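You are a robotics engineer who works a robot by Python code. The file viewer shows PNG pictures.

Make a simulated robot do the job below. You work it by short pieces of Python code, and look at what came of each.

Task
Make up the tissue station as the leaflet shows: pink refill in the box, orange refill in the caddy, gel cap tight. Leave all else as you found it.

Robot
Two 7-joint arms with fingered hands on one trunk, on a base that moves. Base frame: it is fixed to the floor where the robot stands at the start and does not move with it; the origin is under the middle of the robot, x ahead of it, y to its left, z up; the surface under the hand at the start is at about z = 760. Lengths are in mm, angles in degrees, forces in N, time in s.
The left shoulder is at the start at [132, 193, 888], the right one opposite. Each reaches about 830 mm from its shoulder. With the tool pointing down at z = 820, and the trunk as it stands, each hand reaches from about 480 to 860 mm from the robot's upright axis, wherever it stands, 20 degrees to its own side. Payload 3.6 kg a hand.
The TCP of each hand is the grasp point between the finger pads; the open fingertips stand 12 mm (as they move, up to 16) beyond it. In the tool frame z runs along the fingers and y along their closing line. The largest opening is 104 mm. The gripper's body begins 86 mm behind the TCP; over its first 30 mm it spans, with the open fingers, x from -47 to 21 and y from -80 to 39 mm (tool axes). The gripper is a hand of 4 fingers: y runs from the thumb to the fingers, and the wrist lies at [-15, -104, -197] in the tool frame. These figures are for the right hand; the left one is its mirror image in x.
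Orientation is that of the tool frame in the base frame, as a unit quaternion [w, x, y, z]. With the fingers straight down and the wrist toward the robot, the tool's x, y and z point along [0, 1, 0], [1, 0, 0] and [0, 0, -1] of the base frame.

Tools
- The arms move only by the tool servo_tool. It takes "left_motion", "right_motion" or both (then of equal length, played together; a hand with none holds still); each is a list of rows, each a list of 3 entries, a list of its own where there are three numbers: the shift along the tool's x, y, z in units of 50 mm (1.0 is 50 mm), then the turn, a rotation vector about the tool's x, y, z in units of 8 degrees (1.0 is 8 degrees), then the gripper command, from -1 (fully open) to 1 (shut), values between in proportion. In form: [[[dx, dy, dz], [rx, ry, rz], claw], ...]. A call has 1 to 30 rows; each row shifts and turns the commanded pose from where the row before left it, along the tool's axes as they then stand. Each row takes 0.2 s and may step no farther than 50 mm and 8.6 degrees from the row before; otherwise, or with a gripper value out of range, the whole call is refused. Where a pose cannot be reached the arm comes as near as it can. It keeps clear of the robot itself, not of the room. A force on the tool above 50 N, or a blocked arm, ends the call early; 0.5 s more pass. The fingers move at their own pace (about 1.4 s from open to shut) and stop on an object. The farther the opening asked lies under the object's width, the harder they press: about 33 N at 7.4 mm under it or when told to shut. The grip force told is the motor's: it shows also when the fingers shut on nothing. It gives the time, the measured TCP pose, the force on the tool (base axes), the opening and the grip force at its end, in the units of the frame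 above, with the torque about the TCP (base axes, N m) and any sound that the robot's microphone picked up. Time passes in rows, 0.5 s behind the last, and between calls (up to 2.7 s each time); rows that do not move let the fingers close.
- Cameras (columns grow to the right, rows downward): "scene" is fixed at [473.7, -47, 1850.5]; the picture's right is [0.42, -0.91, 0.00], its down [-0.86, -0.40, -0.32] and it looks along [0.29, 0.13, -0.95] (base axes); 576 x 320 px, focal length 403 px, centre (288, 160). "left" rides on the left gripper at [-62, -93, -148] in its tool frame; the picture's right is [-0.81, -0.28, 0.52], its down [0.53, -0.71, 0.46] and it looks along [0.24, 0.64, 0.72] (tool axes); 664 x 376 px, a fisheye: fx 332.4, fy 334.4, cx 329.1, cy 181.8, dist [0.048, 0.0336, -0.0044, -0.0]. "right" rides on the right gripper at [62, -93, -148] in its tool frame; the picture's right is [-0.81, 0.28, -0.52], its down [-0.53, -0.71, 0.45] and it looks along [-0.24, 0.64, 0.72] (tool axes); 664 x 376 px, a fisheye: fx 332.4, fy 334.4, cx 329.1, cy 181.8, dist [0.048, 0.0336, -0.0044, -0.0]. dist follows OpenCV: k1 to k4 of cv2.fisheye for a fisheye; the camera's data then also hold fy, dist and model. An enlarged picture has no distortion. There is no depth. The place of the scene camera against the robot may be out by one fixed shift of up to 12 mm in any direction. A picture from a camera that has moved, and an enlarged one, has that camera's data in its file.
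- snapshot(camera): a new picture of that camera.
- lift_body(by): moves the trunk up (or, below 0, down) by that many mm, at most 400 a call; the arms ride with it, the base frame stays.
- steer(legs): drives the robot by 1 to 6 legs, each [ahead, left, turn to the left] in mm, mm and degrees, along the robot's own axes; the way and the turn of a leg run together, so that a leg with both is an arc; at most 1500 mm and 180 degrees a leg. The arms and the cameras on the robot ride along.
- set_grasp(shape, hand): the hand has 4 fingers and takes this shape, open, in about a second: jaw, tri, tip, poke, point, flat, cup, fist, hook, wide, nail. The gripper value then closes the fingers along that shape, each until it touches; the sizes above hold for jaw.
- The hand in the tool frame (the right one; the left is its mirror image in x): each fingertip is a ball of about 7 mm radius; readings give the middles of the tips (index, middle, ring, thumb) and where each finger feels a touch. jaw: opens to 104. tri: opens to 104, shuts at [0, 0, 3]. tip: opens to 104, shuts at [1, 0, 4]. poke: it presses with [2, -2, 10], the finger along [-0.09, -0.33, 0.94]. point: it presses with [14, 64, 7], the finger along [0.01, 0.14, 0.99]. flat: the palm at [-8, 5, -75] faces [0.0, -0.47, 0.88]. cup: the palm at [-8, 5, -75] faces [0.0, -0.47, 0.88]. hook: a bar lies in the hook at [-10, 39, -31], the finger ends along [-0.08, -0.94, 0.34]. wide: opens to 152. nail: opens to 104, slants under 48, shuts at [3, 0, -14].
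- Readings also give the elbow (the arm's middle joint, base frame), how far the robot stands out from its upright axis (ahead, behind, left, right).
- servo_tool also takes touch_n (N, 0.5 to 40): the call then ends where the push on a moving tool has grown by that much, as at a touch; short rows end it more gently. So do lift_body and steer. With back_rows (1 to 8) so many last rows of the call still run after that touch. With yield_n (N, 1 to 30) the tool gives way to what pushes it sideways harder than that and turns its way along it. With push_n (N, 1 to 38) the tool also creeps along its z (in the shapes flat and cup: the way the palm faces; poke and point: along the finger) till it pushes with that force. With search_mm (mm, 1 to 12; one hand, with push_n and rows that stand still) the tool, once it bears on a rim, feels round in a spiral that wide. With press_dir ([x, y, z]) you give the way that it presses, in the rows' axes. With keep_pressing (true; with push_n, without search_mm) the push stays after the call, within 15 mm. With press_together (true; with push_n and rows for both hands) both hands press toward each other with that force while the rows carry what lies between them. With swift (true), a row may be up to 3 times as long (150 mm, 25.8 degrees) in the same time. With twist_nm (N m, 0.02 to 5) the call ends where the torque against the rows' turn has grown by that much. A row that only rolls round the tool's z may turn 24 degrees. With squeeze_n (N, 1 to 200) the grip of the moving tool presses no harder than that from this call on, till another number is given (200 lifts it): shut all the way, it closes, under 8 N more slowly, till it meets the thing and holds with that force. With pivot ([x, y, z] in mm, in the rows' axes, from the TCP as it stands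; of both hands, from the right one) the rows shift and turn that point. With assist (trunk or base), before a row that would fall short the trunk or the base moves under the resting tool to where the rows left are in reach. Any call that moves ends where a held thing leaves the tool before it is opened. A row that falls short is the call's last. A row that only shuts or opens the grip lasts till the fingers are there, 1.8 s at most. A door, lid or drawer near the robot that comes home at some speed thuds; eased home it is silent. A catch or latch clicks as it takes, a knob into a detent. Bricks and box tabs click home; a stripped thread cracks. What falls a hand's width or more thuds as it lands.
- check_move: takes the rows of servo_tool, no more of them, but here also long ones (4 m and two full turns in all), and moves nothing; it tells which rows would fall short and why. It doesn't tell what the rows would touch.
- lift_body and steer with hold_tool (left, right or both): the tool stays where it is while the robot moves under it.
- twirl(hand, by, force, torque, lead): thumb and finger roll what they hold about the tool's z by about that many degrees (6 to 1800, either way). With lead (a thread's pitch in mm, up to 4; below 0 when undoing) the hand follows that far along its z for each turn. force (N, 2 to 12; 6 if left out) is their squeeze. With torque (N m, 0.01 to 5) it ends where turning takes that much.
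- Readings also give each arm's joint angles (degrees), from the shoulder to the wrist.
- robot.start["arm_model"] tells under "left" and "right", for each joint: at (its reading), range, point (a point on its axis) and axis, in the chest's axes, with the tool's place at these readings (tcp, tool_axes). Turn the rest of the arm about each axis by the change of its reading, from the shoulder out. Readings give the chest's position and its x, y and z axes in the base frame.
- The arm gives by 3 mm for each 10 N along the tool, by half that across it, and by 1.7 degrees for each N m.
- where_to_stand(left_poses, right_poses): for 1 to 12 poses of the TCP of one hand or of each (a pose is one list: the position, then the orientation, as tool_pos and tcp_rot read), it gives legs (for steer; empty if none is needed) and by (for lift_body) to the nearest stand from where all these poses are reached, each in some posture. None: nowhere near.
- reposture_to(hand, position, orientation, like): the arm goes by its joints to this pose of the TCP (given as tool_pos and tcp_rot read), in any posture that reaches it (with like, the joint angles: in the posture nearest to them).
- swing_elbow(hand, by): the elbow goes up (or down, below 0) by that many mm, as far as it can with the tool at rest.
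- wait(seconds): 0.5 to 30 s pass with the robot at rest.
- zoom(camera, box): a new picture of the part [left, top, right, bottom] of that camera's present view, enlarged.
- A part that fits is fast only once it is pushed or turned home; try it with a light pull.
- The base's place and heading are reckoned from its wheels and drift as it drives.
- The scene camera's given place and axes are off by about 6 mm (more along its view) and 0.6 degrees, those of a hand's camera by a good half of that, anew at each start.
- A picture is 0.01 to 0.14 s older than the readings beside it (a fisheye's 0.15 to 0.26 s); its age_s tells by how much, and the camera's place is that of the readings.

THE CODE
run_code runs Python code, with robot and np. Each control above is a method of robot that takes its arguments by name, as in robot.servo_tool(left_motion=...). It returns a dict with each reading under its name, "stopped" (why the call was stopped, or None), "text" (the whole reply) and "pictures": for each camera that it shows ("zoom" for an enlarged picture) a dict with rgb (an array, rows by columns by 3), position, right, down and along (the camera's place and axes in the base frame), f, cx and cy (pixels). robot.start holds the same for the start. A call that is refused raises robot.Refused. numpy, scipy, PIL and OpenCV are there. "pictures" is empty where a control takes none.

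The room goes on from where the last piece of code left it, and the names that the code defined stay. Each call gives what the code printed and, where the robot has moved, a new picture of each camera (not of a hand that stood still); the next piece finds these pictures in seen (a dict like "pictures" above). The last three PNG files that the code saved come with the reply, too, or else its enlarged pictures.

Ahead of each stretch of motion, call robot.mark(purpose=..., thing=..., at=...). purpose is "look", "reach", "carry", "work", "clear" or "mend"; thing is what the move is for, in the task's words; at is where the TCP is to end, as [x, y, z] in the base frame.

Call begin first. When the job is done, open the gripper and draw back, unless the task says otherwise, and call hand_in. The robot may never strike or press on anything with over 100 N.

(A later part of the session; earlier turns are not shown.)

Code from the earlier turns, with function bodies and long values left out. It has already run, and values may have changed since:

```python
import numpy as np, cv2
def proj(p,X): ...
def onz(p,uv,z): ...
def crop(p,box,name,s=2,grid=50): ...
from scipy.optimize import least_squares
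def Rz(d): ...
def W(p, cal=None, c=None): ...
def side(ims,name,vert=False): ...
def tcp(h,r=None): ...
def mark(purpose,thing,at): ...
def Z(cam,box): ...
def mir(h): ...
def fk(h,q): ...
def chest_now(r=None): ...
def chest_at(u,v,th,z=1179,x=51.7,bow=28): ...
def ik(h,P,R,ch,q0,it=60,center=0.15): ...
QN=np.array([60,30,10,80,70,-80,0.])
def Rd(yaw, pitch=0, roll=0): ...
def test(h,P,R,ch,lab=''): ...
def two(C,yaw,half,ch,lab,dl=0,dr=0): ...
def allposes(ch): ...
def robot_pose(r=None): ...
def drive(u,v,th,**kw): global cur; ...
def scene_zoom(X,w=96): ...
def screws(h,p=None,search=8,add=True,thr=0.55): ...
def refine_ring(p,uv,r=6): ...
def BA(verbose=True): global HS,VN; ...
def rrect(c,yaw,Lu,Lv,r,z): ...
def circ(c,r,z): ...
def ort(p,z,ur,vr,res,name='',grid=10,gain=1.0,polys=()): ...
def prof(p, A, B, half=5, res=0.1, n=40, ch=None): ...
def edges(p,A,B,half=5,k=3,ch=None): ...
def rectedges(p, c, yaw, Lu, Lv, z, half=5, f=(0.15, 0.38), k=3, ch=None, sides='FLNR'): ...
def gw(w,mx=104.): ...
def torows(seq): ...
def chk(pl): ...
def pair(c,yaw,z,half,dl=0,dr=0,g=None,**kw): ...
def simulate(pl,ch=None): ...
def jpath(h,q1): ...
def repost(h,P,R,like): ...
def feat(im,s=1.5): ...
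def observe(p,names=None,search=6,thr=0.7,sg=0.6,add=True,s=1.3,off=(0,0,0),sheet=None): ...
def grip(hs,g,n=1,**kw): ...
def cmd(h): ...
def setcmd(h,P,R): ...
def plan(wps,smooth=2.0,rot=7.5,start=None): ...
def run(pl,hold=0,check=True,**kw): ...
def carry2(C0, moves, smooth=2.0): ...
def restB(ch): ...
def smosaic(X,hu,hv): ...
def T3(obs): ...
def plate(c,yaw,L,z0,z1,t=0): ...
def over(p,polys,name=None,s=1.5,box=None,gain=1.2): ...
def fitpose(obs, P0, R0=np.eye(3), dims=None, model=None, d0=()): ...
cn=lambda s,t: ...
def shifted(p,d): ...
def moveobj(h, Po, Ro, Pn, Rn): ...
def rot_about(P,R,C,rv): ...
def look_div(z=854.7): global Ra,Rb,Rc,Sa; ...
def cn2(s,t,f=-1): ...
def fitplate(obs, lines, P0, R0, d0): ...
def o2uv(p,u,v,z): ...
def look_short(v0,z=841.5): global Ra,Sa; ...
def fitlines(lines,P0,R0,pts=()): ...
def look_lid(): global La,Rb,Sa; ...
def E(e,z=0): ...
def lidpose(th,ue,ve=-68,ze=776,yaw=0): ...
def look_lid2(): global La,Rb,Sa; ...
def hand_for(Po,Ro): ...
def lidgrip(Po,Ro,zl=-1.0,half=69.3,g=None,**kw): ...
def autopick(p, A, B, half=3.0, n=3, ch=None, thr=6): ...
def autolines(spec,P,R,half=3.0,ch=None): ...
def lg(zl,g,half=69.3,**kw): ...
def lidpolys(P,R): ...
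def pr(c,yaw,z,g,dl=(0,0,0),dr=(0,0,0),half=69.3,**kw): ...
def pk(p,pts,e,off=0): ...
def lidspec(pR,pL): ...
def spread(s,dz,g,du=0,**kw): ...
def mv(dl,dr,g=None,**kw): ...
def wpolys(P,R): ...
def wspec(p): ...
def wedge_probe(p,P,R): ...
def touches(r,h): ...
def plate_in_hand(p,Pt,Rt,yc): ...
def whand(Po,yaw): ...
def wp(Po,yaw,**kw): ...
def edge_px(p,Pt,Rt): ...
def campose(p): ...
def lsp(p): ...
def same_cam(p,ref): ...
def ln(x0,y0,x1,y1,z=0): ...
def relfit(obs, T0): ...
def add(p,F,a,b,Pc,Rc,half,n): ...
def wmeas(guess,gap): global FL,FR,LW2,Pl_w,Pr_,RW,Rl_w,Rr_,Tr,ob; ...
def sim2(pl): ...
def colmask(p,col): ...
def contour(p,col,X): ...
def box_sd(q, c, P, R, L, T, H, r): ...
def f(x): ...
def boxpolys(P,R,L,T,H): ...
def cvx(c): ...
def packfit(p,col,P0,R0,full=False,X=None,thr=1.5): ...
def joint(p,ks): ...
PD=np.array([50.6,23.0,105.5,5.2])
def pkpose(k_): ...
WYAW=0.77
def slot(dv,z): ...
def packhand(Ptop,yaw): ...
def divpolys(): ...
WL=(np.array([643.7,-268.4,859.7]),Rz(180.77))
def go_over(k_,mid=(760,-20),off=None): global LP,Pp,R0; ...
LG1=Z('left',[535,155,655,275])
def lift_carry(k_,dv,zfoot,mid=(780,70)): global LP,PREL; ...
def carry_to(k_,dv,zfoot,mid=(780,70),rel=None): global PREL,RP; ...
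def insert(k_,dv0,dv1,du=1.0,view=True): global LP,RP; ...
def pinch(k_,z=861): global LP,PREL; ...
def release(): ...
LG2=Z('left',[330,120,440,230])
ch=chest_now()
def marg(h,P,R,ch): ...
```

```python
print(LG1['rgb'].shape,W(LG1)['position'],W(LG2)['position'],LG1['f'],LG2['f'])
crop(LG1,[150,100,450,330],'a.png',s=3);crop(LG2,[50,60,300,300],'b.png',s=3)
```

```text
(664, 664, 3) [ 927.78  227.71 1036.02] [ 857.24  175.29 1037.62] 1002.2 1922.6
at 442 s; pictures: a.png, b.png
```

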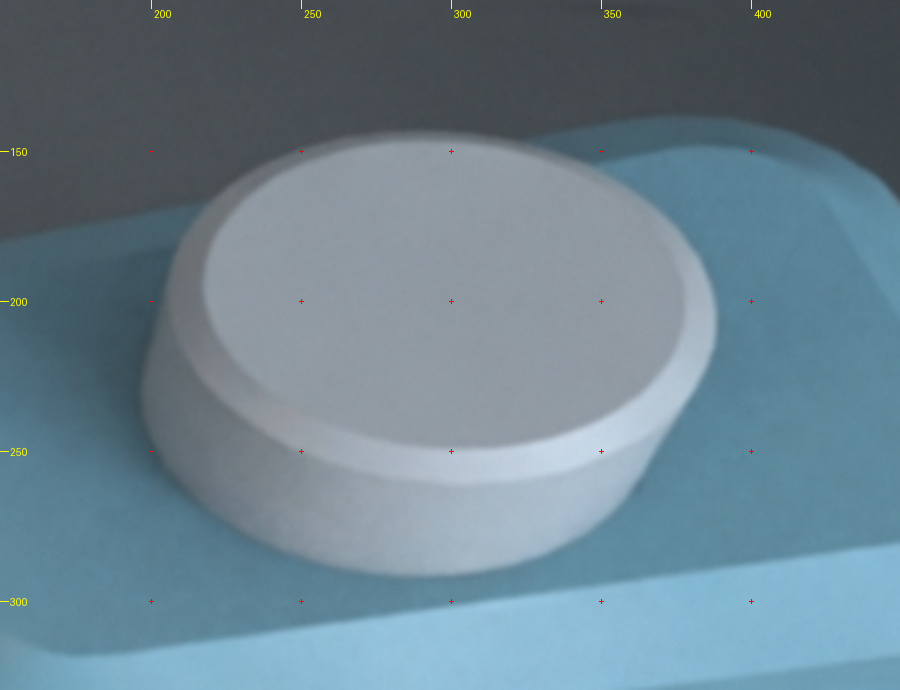

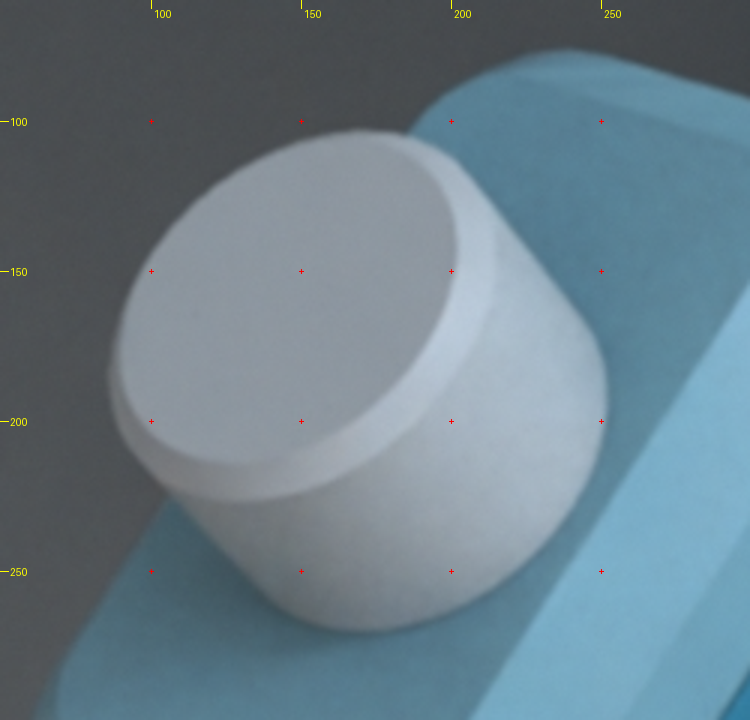

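```python
def c2o(pts,x0,y0,s): return np.array([[x0+(x+.5)/s-.5,y0+(y+.5)/s-.5] for x,y in pts])
def circres(p,uv,c,r,z):
    q=W(p);return np.array([np.linalg.norm(onz(q,x,z)[:2]-c)-r for x in uv])
g1=[c2o(x,150,100,3) for x in ([(204,285),(420,141),(686,300),(470,449),(260,385),(620,420),(270,182),(600,185)],[(168,290),(460,484),(717,318),(260,430),(640,440)],[(141,390),(420,576),(230,520),(600,525)])]
g2=[c2o(x,50,60,3) for x in ([(120,355),(237,465),(458,245),(360,133),(200,200),(380,395),(425,160)],[(109,380),(240,502),(494,265),(420,420)],[(370,632),(608,400),(520,560),(290,605)])]
def f(x): return np.concatenate([circres(p,g[i],x[:2],[x[2],x[3],x[3]][i],x[4+i]) for p,g in ((LG1,g1),(LG2,g2)) for i in range(3)])
r=least_squares(f,[1015,245,8,9,862,861,848]);print(r.x,np.abs(r.fun).mean());NX=r.x
def gelmask(p):
    a=cv2.GaussianBlur(np.asarray(p['rgb']).astype(np.float32),(0,0),0.8);R_,G_,B_=a[...,0],a[...,1],a[...,2];s=R_+G_+B_+15
    return (B_-R_)/s
def bigcont(m):
    m=m.astype('uint8');c=max(cv2.findContours(m,cv2.RETR_EXTERNAL,cv2.CHAIN_APPROX_NONE)[0],key=cv2.contourArea)[:,0,:].astype(float)
    h,w=m.shape;return c[(c[:,0]>1)&(c[:,1]>1)&(c[:,0]<w-2)&(c[:,1]<h-2)]
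cs=[cvx(bigcont(gelmask(p)>0.11))[::3] for p in (LG1,LG2)]
def f(x): return np.concatenate([box_sd(W(p),c,np.array([x[0],x[1],x[2]]),Rz(x[3]),x[4],x[5],x[6],x[7]) for p,c in zip((LG1,LG2),cs)])
r=least_squares(f,[NX[0],NX[1],NX[6],-50,46,28,87,5],loss='cauchy',f_scale=0.5);print(r.x,np.abs(r.fun).mean());GB=r.x
def gelpolys(P,R): return boxpolys(P,R,*GB[4:7])+[circ([0,0],NX[3],z)@R.T+P for z in (0,NX[5]-NX[6])]
side([over(p,gelpolys(GB[:3],Rz(GB[3])),s=1.2) for p in (LG1,LG2)],'a.png')
```

```text
[1020.94  244.28    8.26    9.55  857.18  856.14  844.76] 0.31365761731617037
[1018.35  243.88  848.55  -45.35   41.23   26.19   84.47    1.18] 0.5918685220308738
at 442 s; pictures: a.png
```

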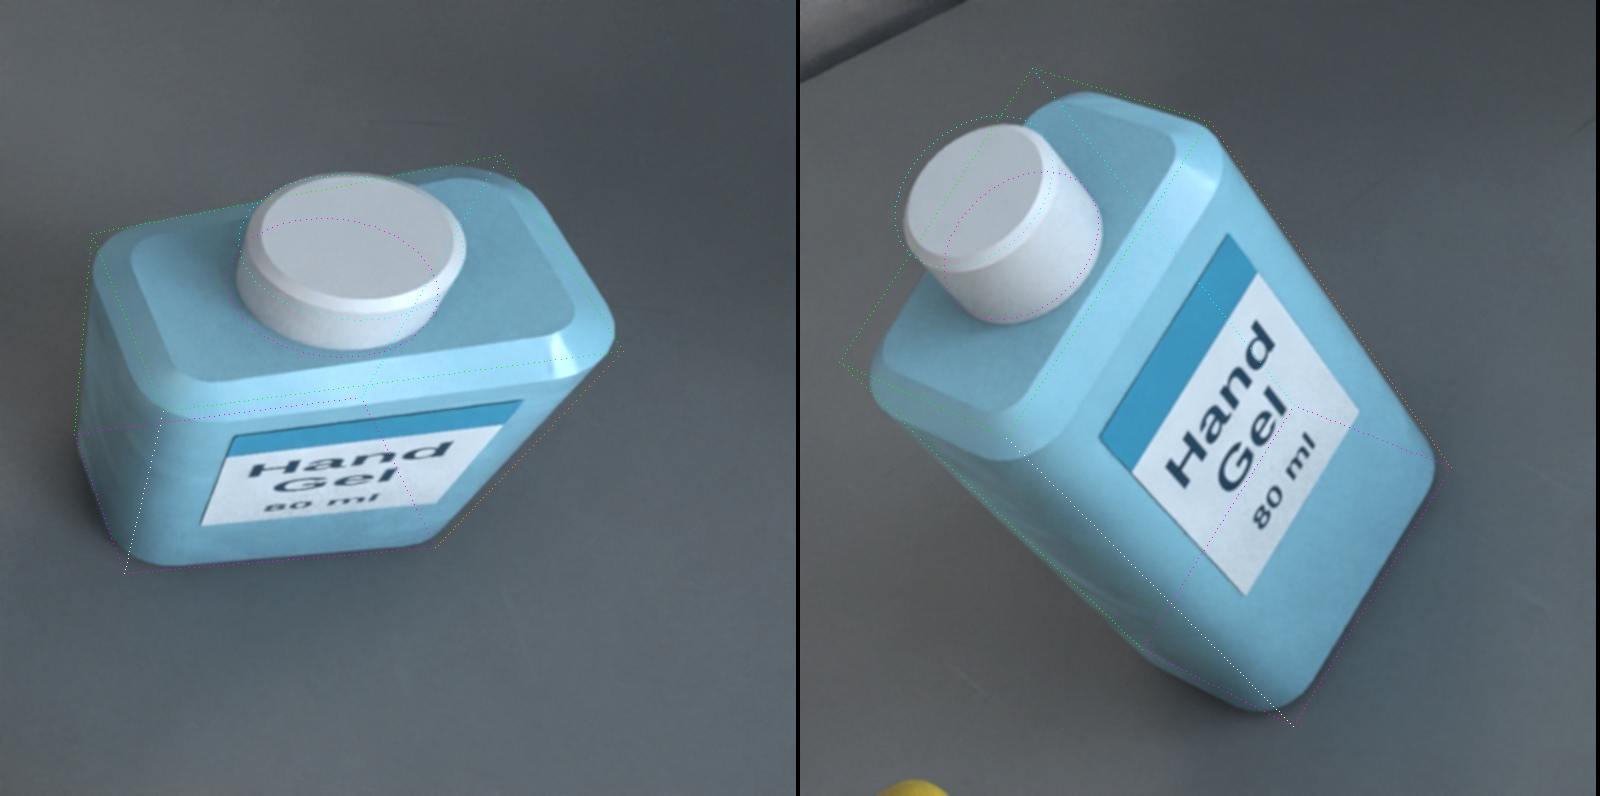

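```python
cB=chest_at(160,-20,0)
for ro in (10,15,20,25,30):
    print(ro)
    for z in (835,880): test('left',np.array([1018,242,z]),Rd(-46,0,ro),ch,'gel')
    for z in (842,900): test('left',np.array([564.5,-20,z]),Rd(-90,0,ro),cB,'sock')
```

```text
10
  gel       l err  25.1 margin  22 (j4) q[ 91  36 -30  24  76 -64 -80] elb[ 650.  161. 1077.]
  gel       l err  16.9 margin  22 (j4) q[ 96  36 -30  24  73 -68 -78] elb[ 656.  164. 1098.]
  sock      l err   0.0 margin  24 (j4) q[ 61  31 -49 120  58 -75 -31] elb[397. 316. 947.]
  sock      l err   0.0 margin  20 (j4) q[ 74  35 -54 124  66 -75 -21] elb[435. 333. 996.]
15
  gel       l err  11.3 margin  21 (j4) q[ 90  31  -7  23  54 -65 -85] elb[ 655.  149. 1070.]
  gel       l err   0.6 margin   9 (j4) q[102  33 -29  11  72 -64 -87] elb[ 671.  148. 1121.]
  sock      l err   0.0 margin  21 (j4) q[ 57  30 -47 123  52 -76 -33] elb[382. 313. 934.]
  sock      l err   0.0 margin  17 (j4) q[ 71  35 -53 127  60 -76 -22] elb[426. 332. 985.]
20
  gel       l err   0.0 margin  24 (j4) q[ 89  36 -29  26  74 -57 -84] elb[ 646.  162. 1068.]
  gel       l err   0.0 margin  34 (j4) q[ 86  34  -8  36  53 -68 -79] elb[ 644.  160. 1060.]
  sock      l err   0.0 margin  18 (j4) q[ 52  29 -44 126  46 -76 -36] elb[363. 307. 920.]
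  sock      l err   0.0 margin  14 (j4) q[ 67  34 -51 130  54 -76 -24] elb[414. 330. 971.]
25
  gel       l err   0.0 margin  38 (j4) q[ 79  32  -5  40  53 -60 -82] elb[ 629.  155. 1027.]
  gel       l err   0.0 margin  45 (j4) q[ 80  35  -8  47  53 -65 -76] elb[ 626.  166. 1035.]
  sock      l err   0.0 margin  15 (j4) q[ 47  27 -41 129  40 -76 -40] elb[341. 297. 905.]
  sock      l err   0.0 margin  11 (j4) q[ 62  33 -48 133  47 -77 -26] elb[399. 325. 955.]
30
  gel       l err   0.0 margin  47 (j4) q[ 73  33  -5  49  52 -57 -80] elb[ 612.  158. 1006.]
  gel       l err   0.0 margin  53 (j4) q[ 80  46 -35  55  71 -51 -67] elb[ 599.  206. 1052.]
  sock      l err   0.0 margin  13 (j4) q[ 41  24 -38 131  34 -75 -46] elb[316. 286. 891.]
  sock      l err   0.0 margin   8 (j4) q[ 57  31 -45 136  41 -78 -30] elb[380. 316. 935.]
at 442 s; pictures: none, as the robot has not moved
```

```python
P,R=cmd('left');Pr,Rr=cmd('right')
GP=np.array([1019.5,243.5,846.]);g2p=np.array([885.1,-655,866.8]);y2=-43.3
pl=plan([dict(left=(P+[2,2,32],R,gw(70)),right=(Pr+[2,-3,0],Rd(70),gw(40)),v=16),
 dict(left=([770,-30,950],Rd(-115,0,8),gw(70)),right=([830,-590,930],Rd(5),gw(70)),v=42,rot=8.5),
 dict(left=([985,205,903],Rd(-56,0,20),gw(68)),right=([878,-648,905],Rd(-36),gw(70)),v=42,rot=8.5),
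 dict(left=([GP[0],GP[1],880],Rd(-46,0,22),gw(66)),right=([g2p[0],g2p[1],893],Rd(y2),gw(70)),v=20,rot=6)])
simulate(pl)
mark('reach','green pack and gel bottle',[g2p[0],g2p[1],893])
r=run(pl,hold=3)
if r is not None and not r['stopped']:
    RP=Z('right',[178,140,398,360]);Pp,R0=packfit(RP,'green',g2p,Rz(y2),X=g2p+[0,0,-6])
    over(RP,boxpolys(Pp,R0,*PD[:3]),'a.png',s=1.3,gain=1.3)
```

```text
left least margin 23 lowest elbow 1079 end [ 96.  47. -61.  40.  96. -51. -73.]
right least margin 35 lowest elbow 1086 end [ 74.  66. -47.  94.  40. -77.  68.]
23 rows: every row is in reach
l P[1023.44  242.09  882.5 ] yaw -46.2 tilt 22.3 F[-0.69 -0.37  0.3 ] M[0.01, 0.03, 0.0] w 67.6 g 0.2 elb[ 631.37  195.94 1105.8 ] q[100  46 -71  38 104 -48 -75]
r P[ 886.38 -656.74  896.6 ] yaw -43.2 tilt 0.5 F[ 0.27 -0.16 -0.3 ] M[-0.01, -0.02, -0.03] w 68.8 g 0.0 elb[ 518.98 -670.81 1079.9 ] q[ 73  66 -46  94  39 -77  66]
t 447.1 left_mean force: [0.03, 0.21, -0.17] | right_mean force: [-0.33, -0.06, 0.05] | left joints allow a turn about the tool's z of: [0.0, -20.0] | right joints allow a turn about the tool's z of: [100.0, -110.0]
  off l [ 3.94 -1.41  2.5 ] [0.32, -0.15, -0.24]
  off r [ 1.28 -1.74  3.6 ] [-0.4, -0.25, 0.07]
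pack shift [0.4, -0.7, -0.2] n 268 inl 0.94
at 447 s; pictures: scene, right, left, a.png
```

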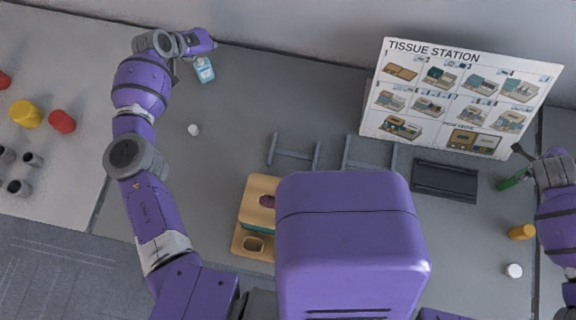

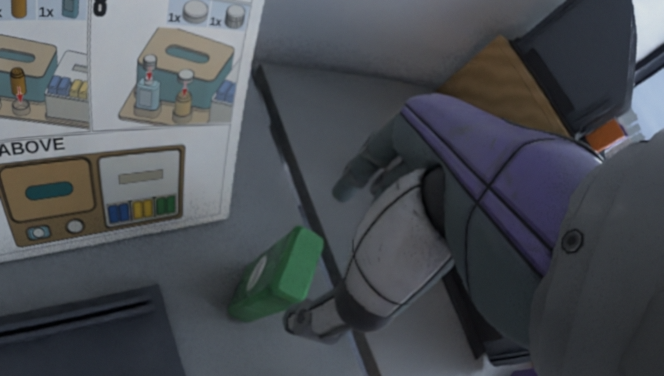

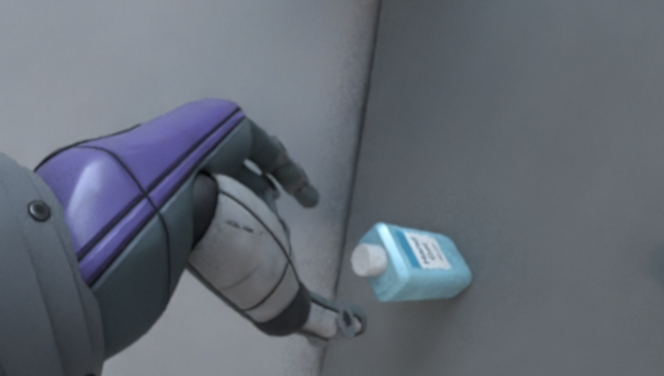

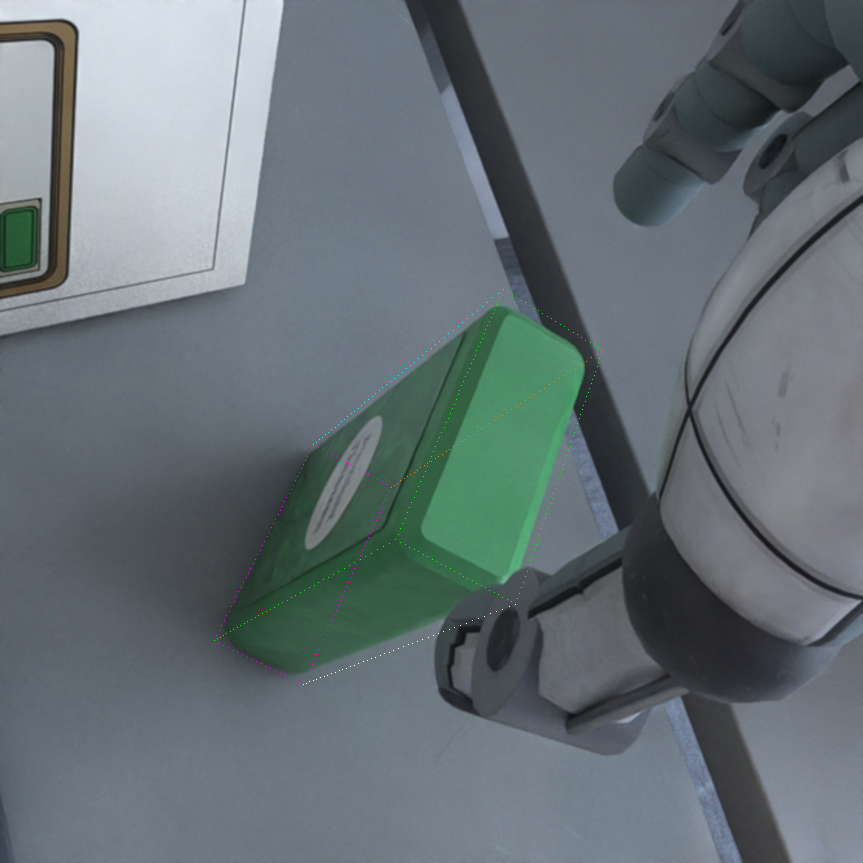

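```python
LG3=Z('left',[320,170,490,340]);crop(LG3,[0,0,664,664],'a.png',s=1.6)
print(W(LG3)['position'])
```

```text
[880.25 228.23 992.01]
at 447 s; pictures: a.png
```

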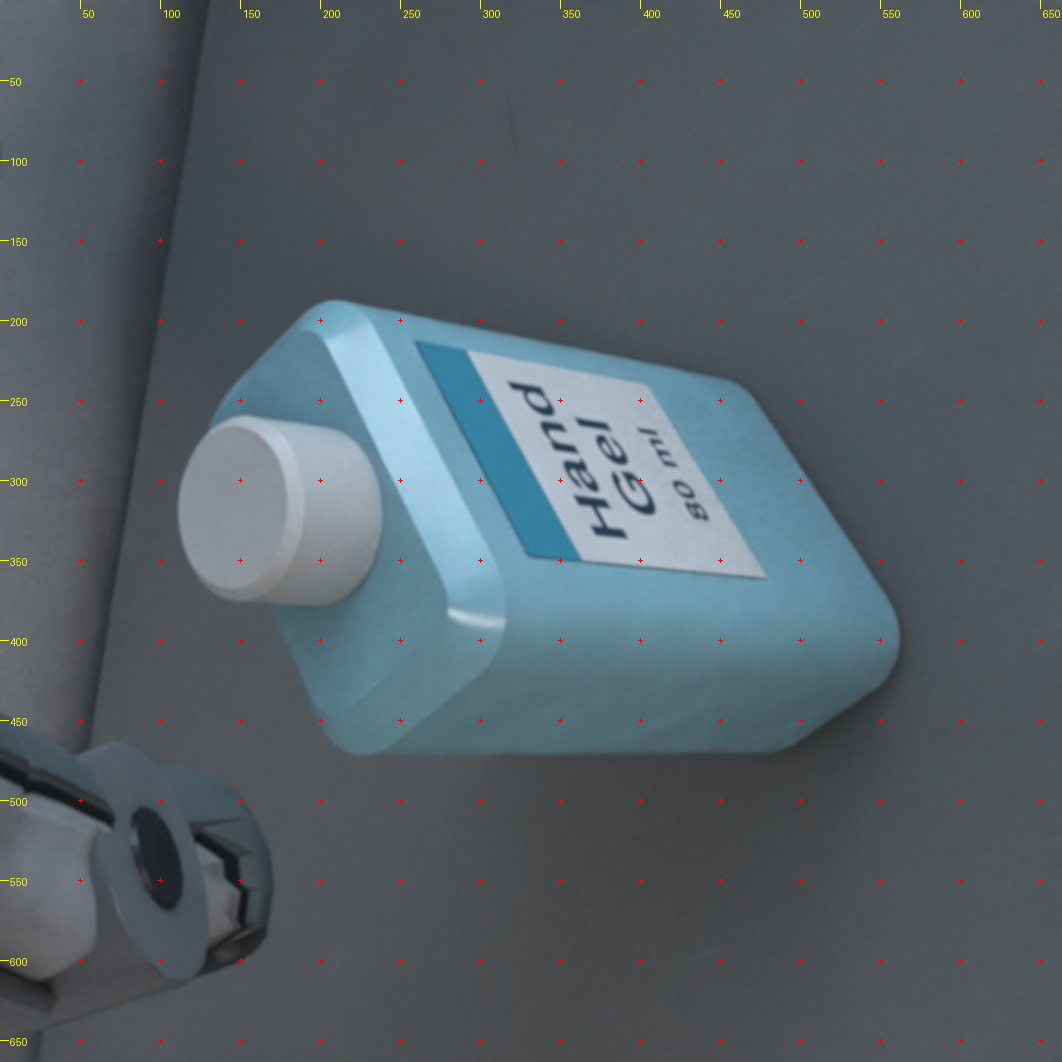

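```python
def hull_sd(q,c,K):
    uv=proj(q,K);h=cv2.convexHull(uv.astype(np.float32),returnPoints=False)[:,0];A=uv[h];e=np.roll(A,-1,0)-A;ln=np.linalg.norm(e,axis=1);ok=ln>1e-3;A=A[ok];e=e[ok]/ln[ok,None]
    n=e@[[0,-1],[1,0]];n*=np.sign(((A-A.mean(0))*n).sum(1))[:,None]
    d=(c@n.T-(A*n).sum(1)).max(1)+0.5
    X=K.mean(0);sc=np.linalg.norm(proj(q,X+np.asarray(q['right']))-proj(q,X));return d/sc
def gelK(D):  # origin: middle of the foot; x along the width
    L,T,H,rc,c,cb=D[:6]
    return np.vstack([rrect([0,0],0,L-2*cb,T-2*cb,max(rc-cb,.1),0),rrect([0,0],0,L,T,rc,cb),rrect([0,0],0,L,T,rc,H-c*1.3),rrect([0,0],0,L-2*c,T-2*c,max(rc-c,.1),H)])
g3=[c2o(x,0,0,1.6) for x in ([(178,510),(240,427),(288,510),(235,588)],[(245,416),(304,510),(245,601)],[(382,515),(335,430),(320,605),(370,570)])]
def gelcont(p):
    m=gelmask(p)>0.125;c=bigcont(cv2.morphologyEx(m.astype('uint8'),cv2.MORPH_OPEN,np.ones((5,5))));return cvx(c)[::3]
PS=[LG3,LG1,LG2];cs=[gelcont(p) for p in PS];gs=[g3,g1,g2]
def f(x):
    o=[];D=x[3:9]
    for i,(p,c,g) in enumerate(zip(PS,cs,gs)):
        P=np.array([x[0],x[1],761.2])+(x[12+3*(i-1):12+3*i] if i else 0)
        o.append(0.3*hull_sd(W(p),c,gelK(D)@Rz(x[2]).T+P))
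        for k,(rr,z) in enumerate(((x[9]-x[11],D[2]+x[10]),(x[9],D[2]+x[10]-x[11]),(x[9],D[2]))): o.append(circres(p,g[k],P[:2],rr,P[2]+z))
    o.append(x[12:]*0.15);return np.concatenate(o)
r=least_squares(f,[1020,244,-46,44,28,85,6,3,2,9.5,12.5,1.1]+[0]*6,loss='soft_l1',f_scale=0.3,diff_step=None,x_scale=1.0);print(r.x,np.abs(r.fun).mean())
GD=r.x[3:12];GP=np.array([r.x[0],r.x[1],761.2]);GY=r.x[2]
def gelpolys(P,R):
    L,T,H,rc,c,cb,rn,hn,cn=GD
    return [x@R.T+P for x in (rrect([0,0],0,L,T,rc,cb),rrect([0,0],0,L,T,rc,H-1.3*c),rrect([0,0],0,L-2*c,T-2*c,max(rc-c,.1),H),circ([0,0],rn,H),circ([0,0],rn,H+hn-cn))]
side([over(LG3,gelpolys(GP,Rz(GY)),s=1.2),over(LG2,gelpolys(GP+r.x[15:18],Rz(GY)),s=1.2)],'a.png')
```

```text
[1017.98  245.51  -44.78   44.37   28.78   87.32    8.21    3.67    9.65    9.19   12.28    1.15    0.23   -2.23    2.43   -1.77   -2.81    1.22] 0.05949242780489154
at 447 s; pictures: a.png
```

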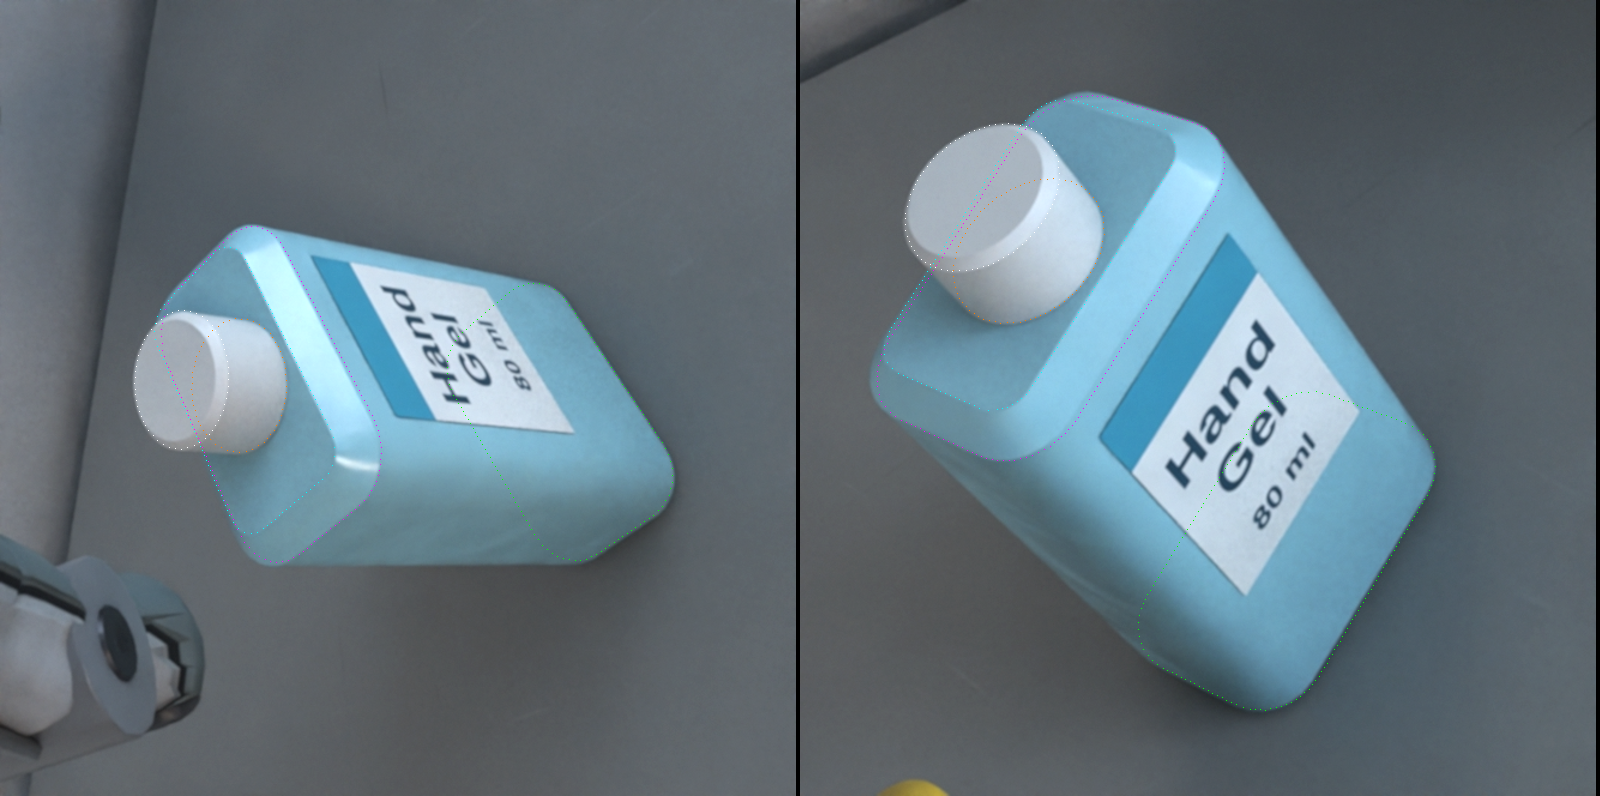

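```python
x0=r.x.copy()
for cb in (1.0,3.7):
    def f2(x): y=x.copy();y[8]=cb;return f(y)
    rr=least_squares(f2,x0,loss='soft_l1',f_scale=0.3);rr.x[8]=cb;print(rr.x,np.abs(rr.fun).mean())
    if cb==1.0: xa=rr.x.copy()
xb=rr.x.copy()
im=np.asarray(LG2['rgb']);crop(LG2,[250,420,550,620],'a.png',s=3.5)
```

```text
[1023.37  246.18  -44.79   46.06   29.86   81.69    8.5     3.81    1.      9.54   12.75    1.19   -1.7    -2.29    0.98   -1.12   -0.9    -0.29] 0.06029546164383037
[1021.69  245.97  -44.79   45.54   29.53   83.45    8.42    3.77    3.7     9.43   12.6     1.18   -1.08   -2.27    1.4    -1.3    -1.49    0.16] 0.05995648880808818
at 447 s; pictures: a.png
```

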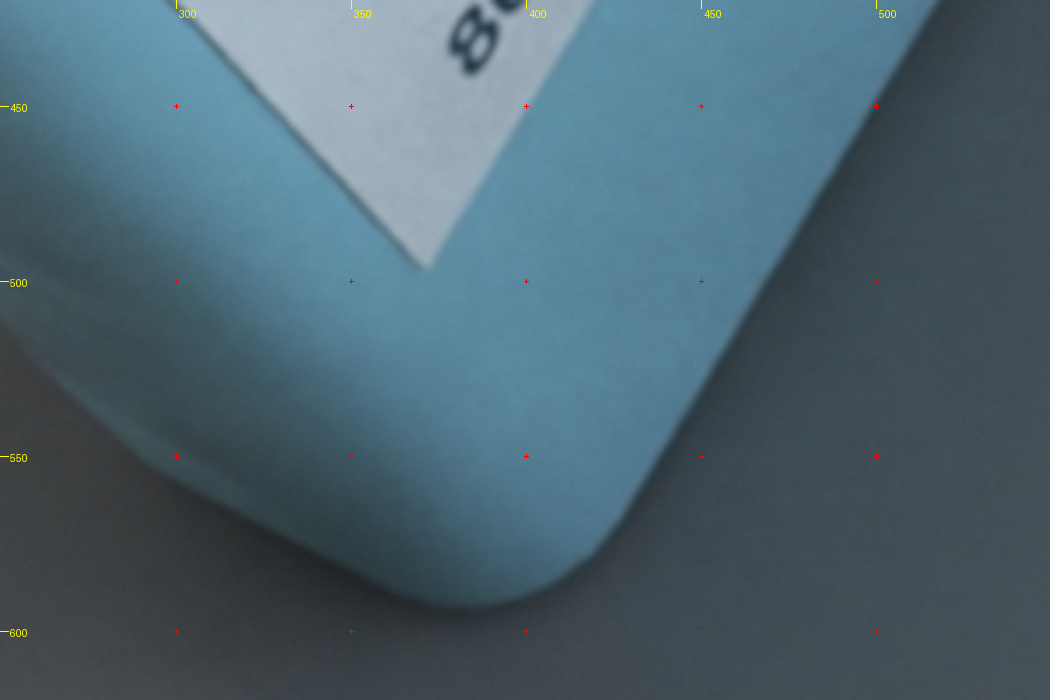

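```python
GD=xb[3:12].copy();GP=np.array([1022.0,246.0,761.2]);GY=-44.8
h='right';y=np.degrees(np.arctan2(R0[1,0],R0[0,0]));Pt,Rt=tcp(h);Pc,Rc=cmd(h);e=(Pt-Pc)*[0.9,0.9,0.8]
mark('reach','green pack',[Pp[0],Pp[1],860])
r=run(plan([dict(right=(np.array([Pp[0],Pp[1],860])-e,Rd(y),gw(66)),v=9)]),hold=1)
Pt,Rt=tcp(h);d=(Pt-Pp)@R0;print('tcp in pack frame',d)
if abs(d[1])<3.5 and abs(d[0])<6:
    r=grip(h,1,1,squeeze_n=8);Pt,Rt=tcp(h);PREL=(Rt.T@(Pp-Pt),Rt.T@R0)
    P,R=cmd(h);mark('carry','green pack',slot(-69.5,990))
    r=run(plan([dict(right=(P+[0,0,30],R,1),v=12)]),hold=2)
    Pt,Rt=tcp(h);RP=Z('right',[178,140,398,360]);Pq,Rq_=packfit(RP,'green',Pt+Rt@PREL[0],Rt@PREL[1],full=True,X=Pt+Rt@(PREL[0]+[0,0,6]))
    over(RP,boxpolys(Pq,Rq_,*PD[:3]),'a.png',s=1.3,gain=1.3)
    print('foot in hand: assumed',PREL[0]+PREL[1]@[0,0,-105.5],'seen',Rt.T@(Pq+Rq_@[0,0,-105.5]-Pt),'top seen',Rt.T@(Pq-Pt))
```

```text
6 rows: every row is in reach
r P[ 887.42 -655.12  860.2 ] yaw -43.2 tilt 0.5 F[-0.39  0.59  0.1 ] M[0.02, 0.04, -0.04] w 66.2 g 0.1 elb[ 518.63 -663.59 1069.3 ] q[ 70  64 -46  92  37 -73  68]
t 448.7 right joints allow a turn about the tool's z of: [100.0, -110.0]
  off r [ 3.04 -0.96  3.08] [-0.4, -0.25, 0.26]
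tcp in pack frame [ 0.96  1.75 -6.6 ]
r P[ 887.48 -655.34  860.6 ] yaw -43.2 tilt 0.5 F[ 0.27 -0.16 -0.3 ] M[0.0, 0.05, 0.01] w 46.7 g 7.8 elb[ 518.63 -663.59 1069.3 ] q[ 70  64 -46  92  37 -73  68]
t 450.0 left_mean force: [-0.07, -0.07, -0.18] | right_mean force: [-0.32, 0.1, 0.47] | right_touch: [[0.5, 23.9, 4.2], -, -, [-0.2, -27.3, 2.9]] | right joints allow a turn about the tool's z of: [100.0, -110.0]
  tips [[0.0, 29.7, 3.7], [-8.3, -4.3, -49.5], [-24.7, -7.4, -56.5], [0.2, -31.6, 3.2]]
5 rows: every row is in reach
r P[ 884.56 -654.63  891.  ] yaw -43.2 tilt 0.5 F[ 0.03 -0.82  0.1 ] M[-0.02, -0.05, -0.03] w 45.0 g 7.8 elb[ 520.82 -665.87 1080.4 ] q[ 72  66 -45  94  39 -77  67]
t 451.6 left_mean force: [-0.37, -0.01, 0.0] | right_mean force: [0.13, 0.24, -0.01] | right_touch: [[0.3, 25.2, 4.5], -, -, [-0.3, -26.1, 2.6]] | right joints allow a turn about the tool's z of: [100.0, -110.0]
  off r [ 0.18 -0.47  3.88] [-0.4, -0.25, 0.26]
pack shift [2.8, -1.4, -0.6, 0.1, -0.4, -0.4] n 220 inl 0.95
foot in hand: assumed [-1.41 -1.94 99.29] seen [ 0.03  1.54 99.92] top seen [-0.73  1.95 -5.57]
at 452 s; pictures: scene, right, a.png
```

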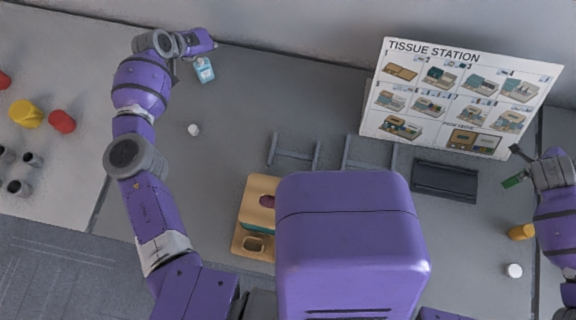

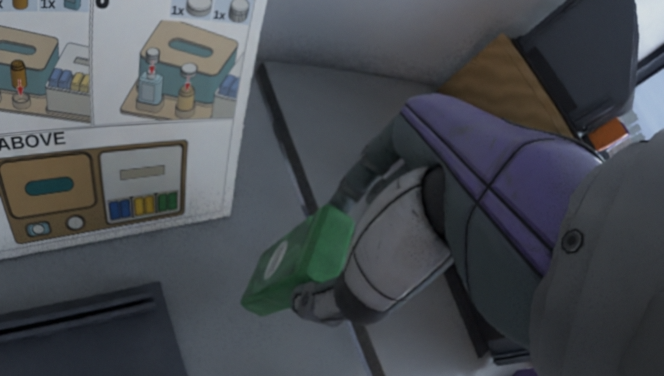

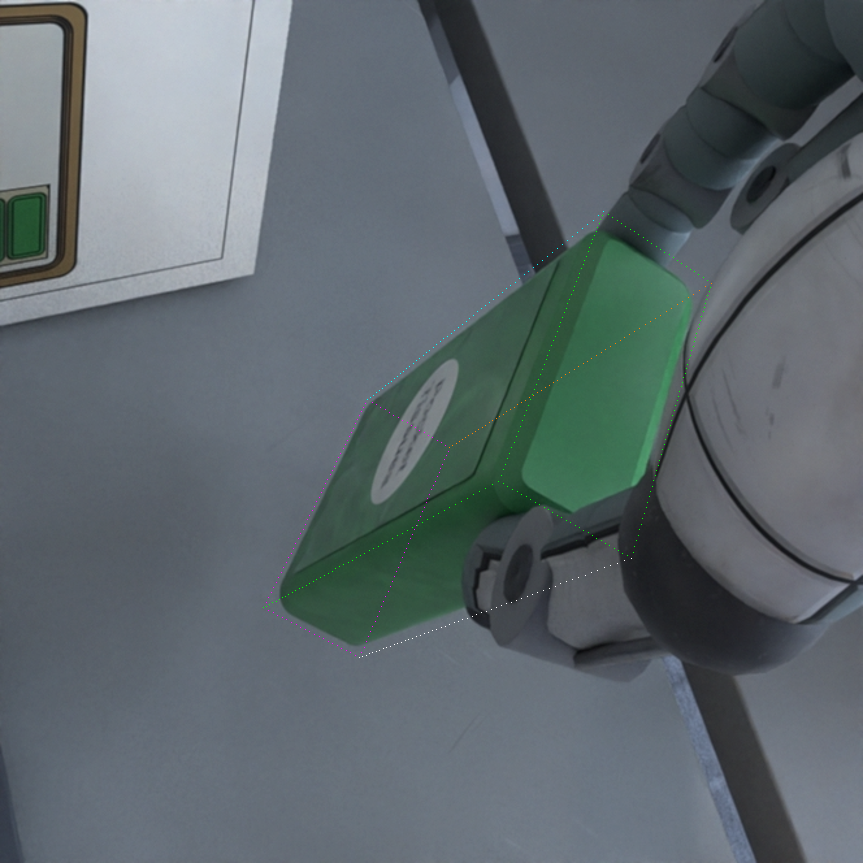

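```python
PREL=(np.array([-0.5,0.0,-5.8]),Rd(0).T);RO=np.array([-1.0,2.2,0])
P,R=cmd('right');Ph,Rh=packhand(slot(-69.5,890+105.5)+RO,WYAW+180)
mark('carry','green pack',Ph)
pl=plan([dict(right=([P[0]-25,P[1]+18,975],Rd(-25),1),v=32,rot=6),dict(right=([725,-500,995],Rd(75),1),v=42,rot=8.5),dict(right=([Ph[0]+8,Ph[1]-10,995],Rd(173),1),v=42,rot=8.5),dict(right=(Ph,Rh,1),v=8,rot=5)])
simulate(pl)
r=run(pl,hold=3)
Pt,Rt=tcp('right');Pq,Rq_=Pt+Rt@PREL[0],Rt@PREL[1];print('foot vs slot',(Pq+Rq_@[0,0,-105.5]-slot(-69.5,0)))
RP=Z('right',[170,160,390,376]);over(RP,boxpolys(Pq,Rq_,*PD[:3])[:2]+[x+RO for x in wpolys(*WL)[2:]],'a.png',s=1.5,gain=1.3)
```

```text
right least margin 10 lowest elbow 1084 end [ 106.   46.  -74.  132.  127. -103.  -88.]
31 rows: every row is in reach
r P[ 585.44 -338.28  990.  ] yaw -178.7 tilt 0.5 F[ 0.24  0.16 -0.4 ] M[0.02, 0.01, 0.01] w 45.5 g 7.9 elb[ 631.84 -594.3  1112.1 ] q[ 102   45  -69  132  126 -106  -86]
t 458.9 left_mean force: [-0.35, 0.0, -0.21] | right_mean force: [0.1, -0.05, -0.23] | right_touch: [[-0.2, 23.6, 3.6], -, -, [-1.1, -27.1, 2.7]] | right joints allow a turn about the tool's z of: [60.0, -80.0]
  off r [-1.5  -1.33  0.3 ] [-0.35, -0.29, 0.5]
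foot vs slot [ -1.99   0.25 890.3 ]
at 459 s; pictures: scene, right, a.png
```

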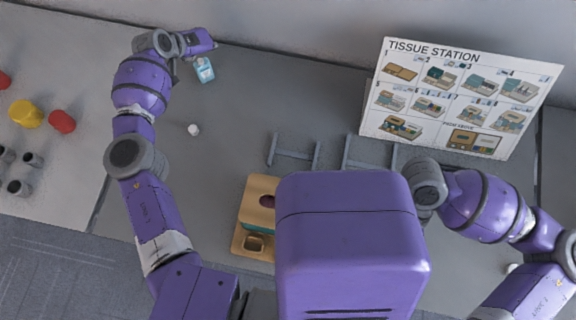

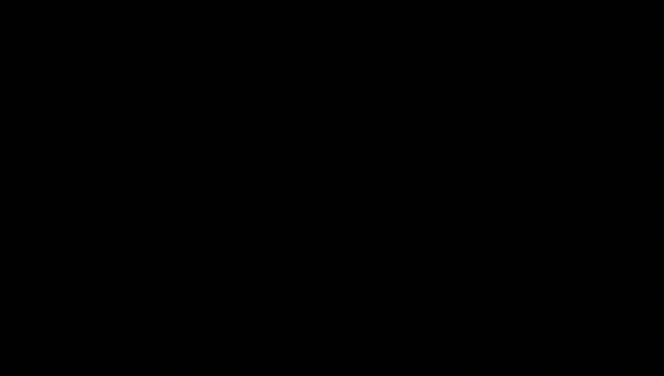

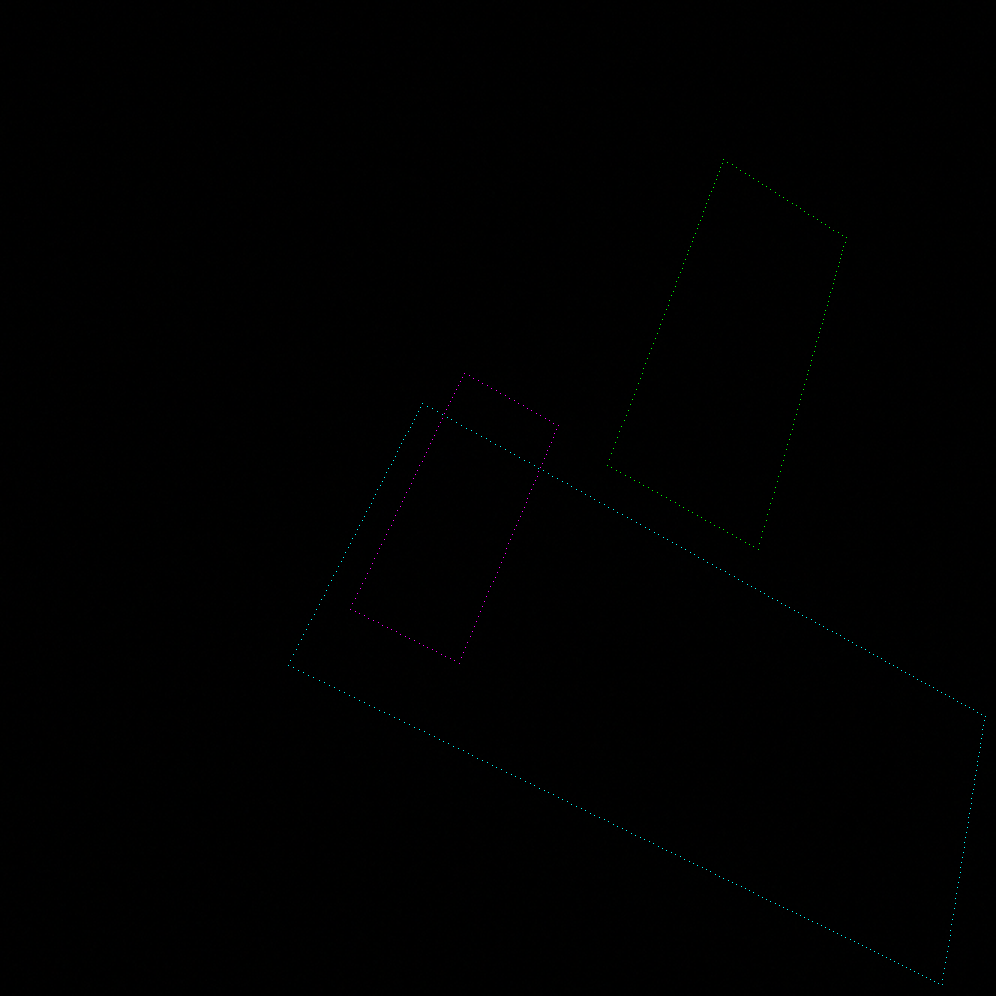

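```python
def slotR(dv,z): return packhand(slot(dv,z)+RO+[1.0,0.6,0],WYAW+180-0.4)
Pe,Re=slotR(-69.3,877.5);mark('carry','green pack',Pe)
w=[dict(left=None) for _ in ()]+[dict(right=(slotR(-69.3,z)[0],Re,1),v=5) for z in (985,935,877.5)]
r=run(plan(w,smooth=1),touch_n=3.5)
Pt,Rt=tcp('right');Pq,Rq_=Pt+Rt@PREL[0],Rt@PREL[1];print('top vs slot',Pq-slot(-69.3,0))
```

```text
25 rows: every row is in reach
STOPPED stopped in row 25 (right hand): the force on the tool changed by as much as was asked; the commanded pose now lies on the row's line, as far along as the tool got
r P[ 588.45 -337.57  876.  ] yaw -179.5 tilt 0.5 F[ 0.96 -0.3   1.5 ] M[0.03, -0.06, 0.02] w 43.9 g 7.9 elb[ 610.31 -596.2  1059.1 ] q[  88   46  -78  128  104 -101  -97]
t 464.7 right_touch: [[-0.6, 23.5, 3.7], -, -, [1.4, -26.9, 3.5]] | right joints allow a turn about the tool's z of: [80.0, -90.0] | stopped in row 25 (right hand): the force on the tool changed by as much as was asked; the commanded pose now lies on the row's line, as far along as the tool got
  off r [ 0.51 -1.42  4.3 ] [-0.28, -0.38, 0.17]
top vs slot [  0.47   1.4  881.8 ]
at 465 s; pictures: scene, right
```

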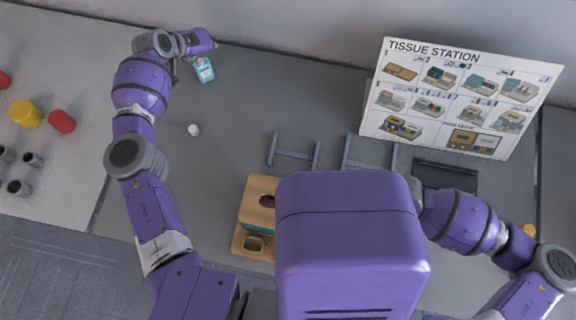

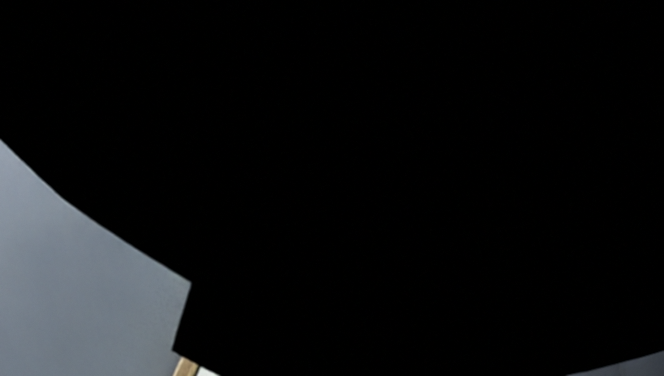

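```python
P,R=cmd('right');mark('clear','green pack',P+[0,0,30])
r=run(plan([dict(right=(P+[0,0,0.5],R,gw(70)),n=3)],smooth=0))
for y in (60,75,90,105):
    for ro in (0,-12): test('right',np.array([565.5,-104,860.]),Rd(y,0,ro),cB,'js %d %d'%(y,ro))
P,R=cmd('right');Pl,Rl=cmd('left');el=(tcp('left')[0]-Pl)*[0.8,0.8,0.8]
JP=np.array([752,-692,761.2]);Rg=Rd(GY,0,22);Tg=np.array([GP[0],GP[1],830])-3.7*Rg[:,2]
pl=plan([dict(right=(P+[2,-2,32],R,gw(70)),v=16),
 dict(right=([660,-500,935],Rd(115),gw(66)),v=42,rot=8.5),
 dict(right=([742,-672,885],Rd(50),gw(60)),left=(Pl,Rl,gw(66)),v=42,rot=8.5),
 dict(right=([JP[0],JP[1],862],Rd(40),gw(58)),left=(Tg-el,Rg,gw(66)),v=10,rot=6)])
simulate(pl)
mark('reach','toothpick jar and gel bottle',[JP[0],JP[1],862])
r=run(pl,hold=3)
Pt,Rt=tcp('left');print('ball centre vs gel',(Pt+3.7*Rt[:,2]-GP)@Rz(GY))
```

```text
3 rows: every row is in reach
r P[ 589.43 -336.75  875.7 ] yaw -179.5 tilt 0.5 F[-0.31  0.47 -0.9 ] M[-0.01, 0.0, -0.01] w 70.8 g 0.0 elb[ 609.96 -598.88 1061.4 ] q[  88   46  -78  128  104 -101  -96]
t 466.6 right joints allow a turn about the tool's z of: [80.0, -100.0]
  off r [ 0.99  0.82 -0.8 ] [0.0, -0.0, -0.0]
  js 60 0   r err   0.0 margin  16 (j4) q[ 63  50 -49 128  60 -67   2] elb[ 369. -439. 1004.]
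  js 60 -12 r err   0.0 margin   9 (j4) q[ 52  44 -41 135  42 -76  -1] elb[ 348. -415.  961.]
  js 75 0   r err   0.0 margin  22 (j4) q[ 60  46 -42 122  70 -73 -20] elb[ 371. -422.  985.]
  js 75 -12 r err   0.0 margin  14 (j4) q[ 63  51 -51 130  57 -64 -15] elb[ 366. -442. 1006.]
  js 90 0   r err   0.0 margin  28 (j4) q[ 67  45 -47 116  82 -75 -37] elb[ 391. -419.  999.]
  js 90 -12 r err   0.0 margin  19 (j4) q[ 57  46 -40 125  69 -72 -38] elb[ 361. -424.  979.]
  js 105 0  r err   0.0 margin  34 (j4) q[ 72  43 -52 110  90 -80 -52] elb[ 412. -409. 1008.]
  js 105 -12r err   0.0 margin  25 (j4) q[ 63  46 -45 119  81 -74 -56] elb[ 380. -423.  993.]
left least margin 29 lowest elbow 1071 end [ 90.  41. -49.  31.  90. -50. -80.]
right least margin 14 lowest elbow 1070 end [ 84.  92. -79.  85. 130. -47. -68.]
25 rows: every row is in reach
l P[1021.63  243.69  833.3 ] yaw -45.2 tilt 22.3 F[ 0.39 -0.08 -0.3 ] M[-0.01, -0.03, -0.02] w 67.6 g 0.1 elb[ 640.84  175.   1083.9 ] q[ 95  41 -67  28 106 -46 -83]
r P[ 752.86 -690.8   859.7 ] yaw 40.3 tilt 0.2 F[ 0.35 -0.79  0.4 ] M[-0.02, 0.0, 0.04] w 59.8 g 0.1 elb[ 422.   -708.41 1167.5 ] q[ 73  91 -68  84 131 -48 -69]
t 472.3 left_mean force: [0.46, 0.08, 0.15] | right_mean force: [-0.28, 0.06, -0.32] | left joints allow a turn about the tool's z of: [0.0, -10.0] | right joints allow a turn about the tool's z of: [20.0, -120.0]
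  off l [ 3.84 -2.48  1.95] [0.25, -0.14, -0.4]
  off r [ 0.86  1.2  -2.3 ] [0.12, 0.2, 0.29]
ball centre vs gel [ 1.37 -0.5  68.68]
at 472 s; pictures: scene, right, left
```

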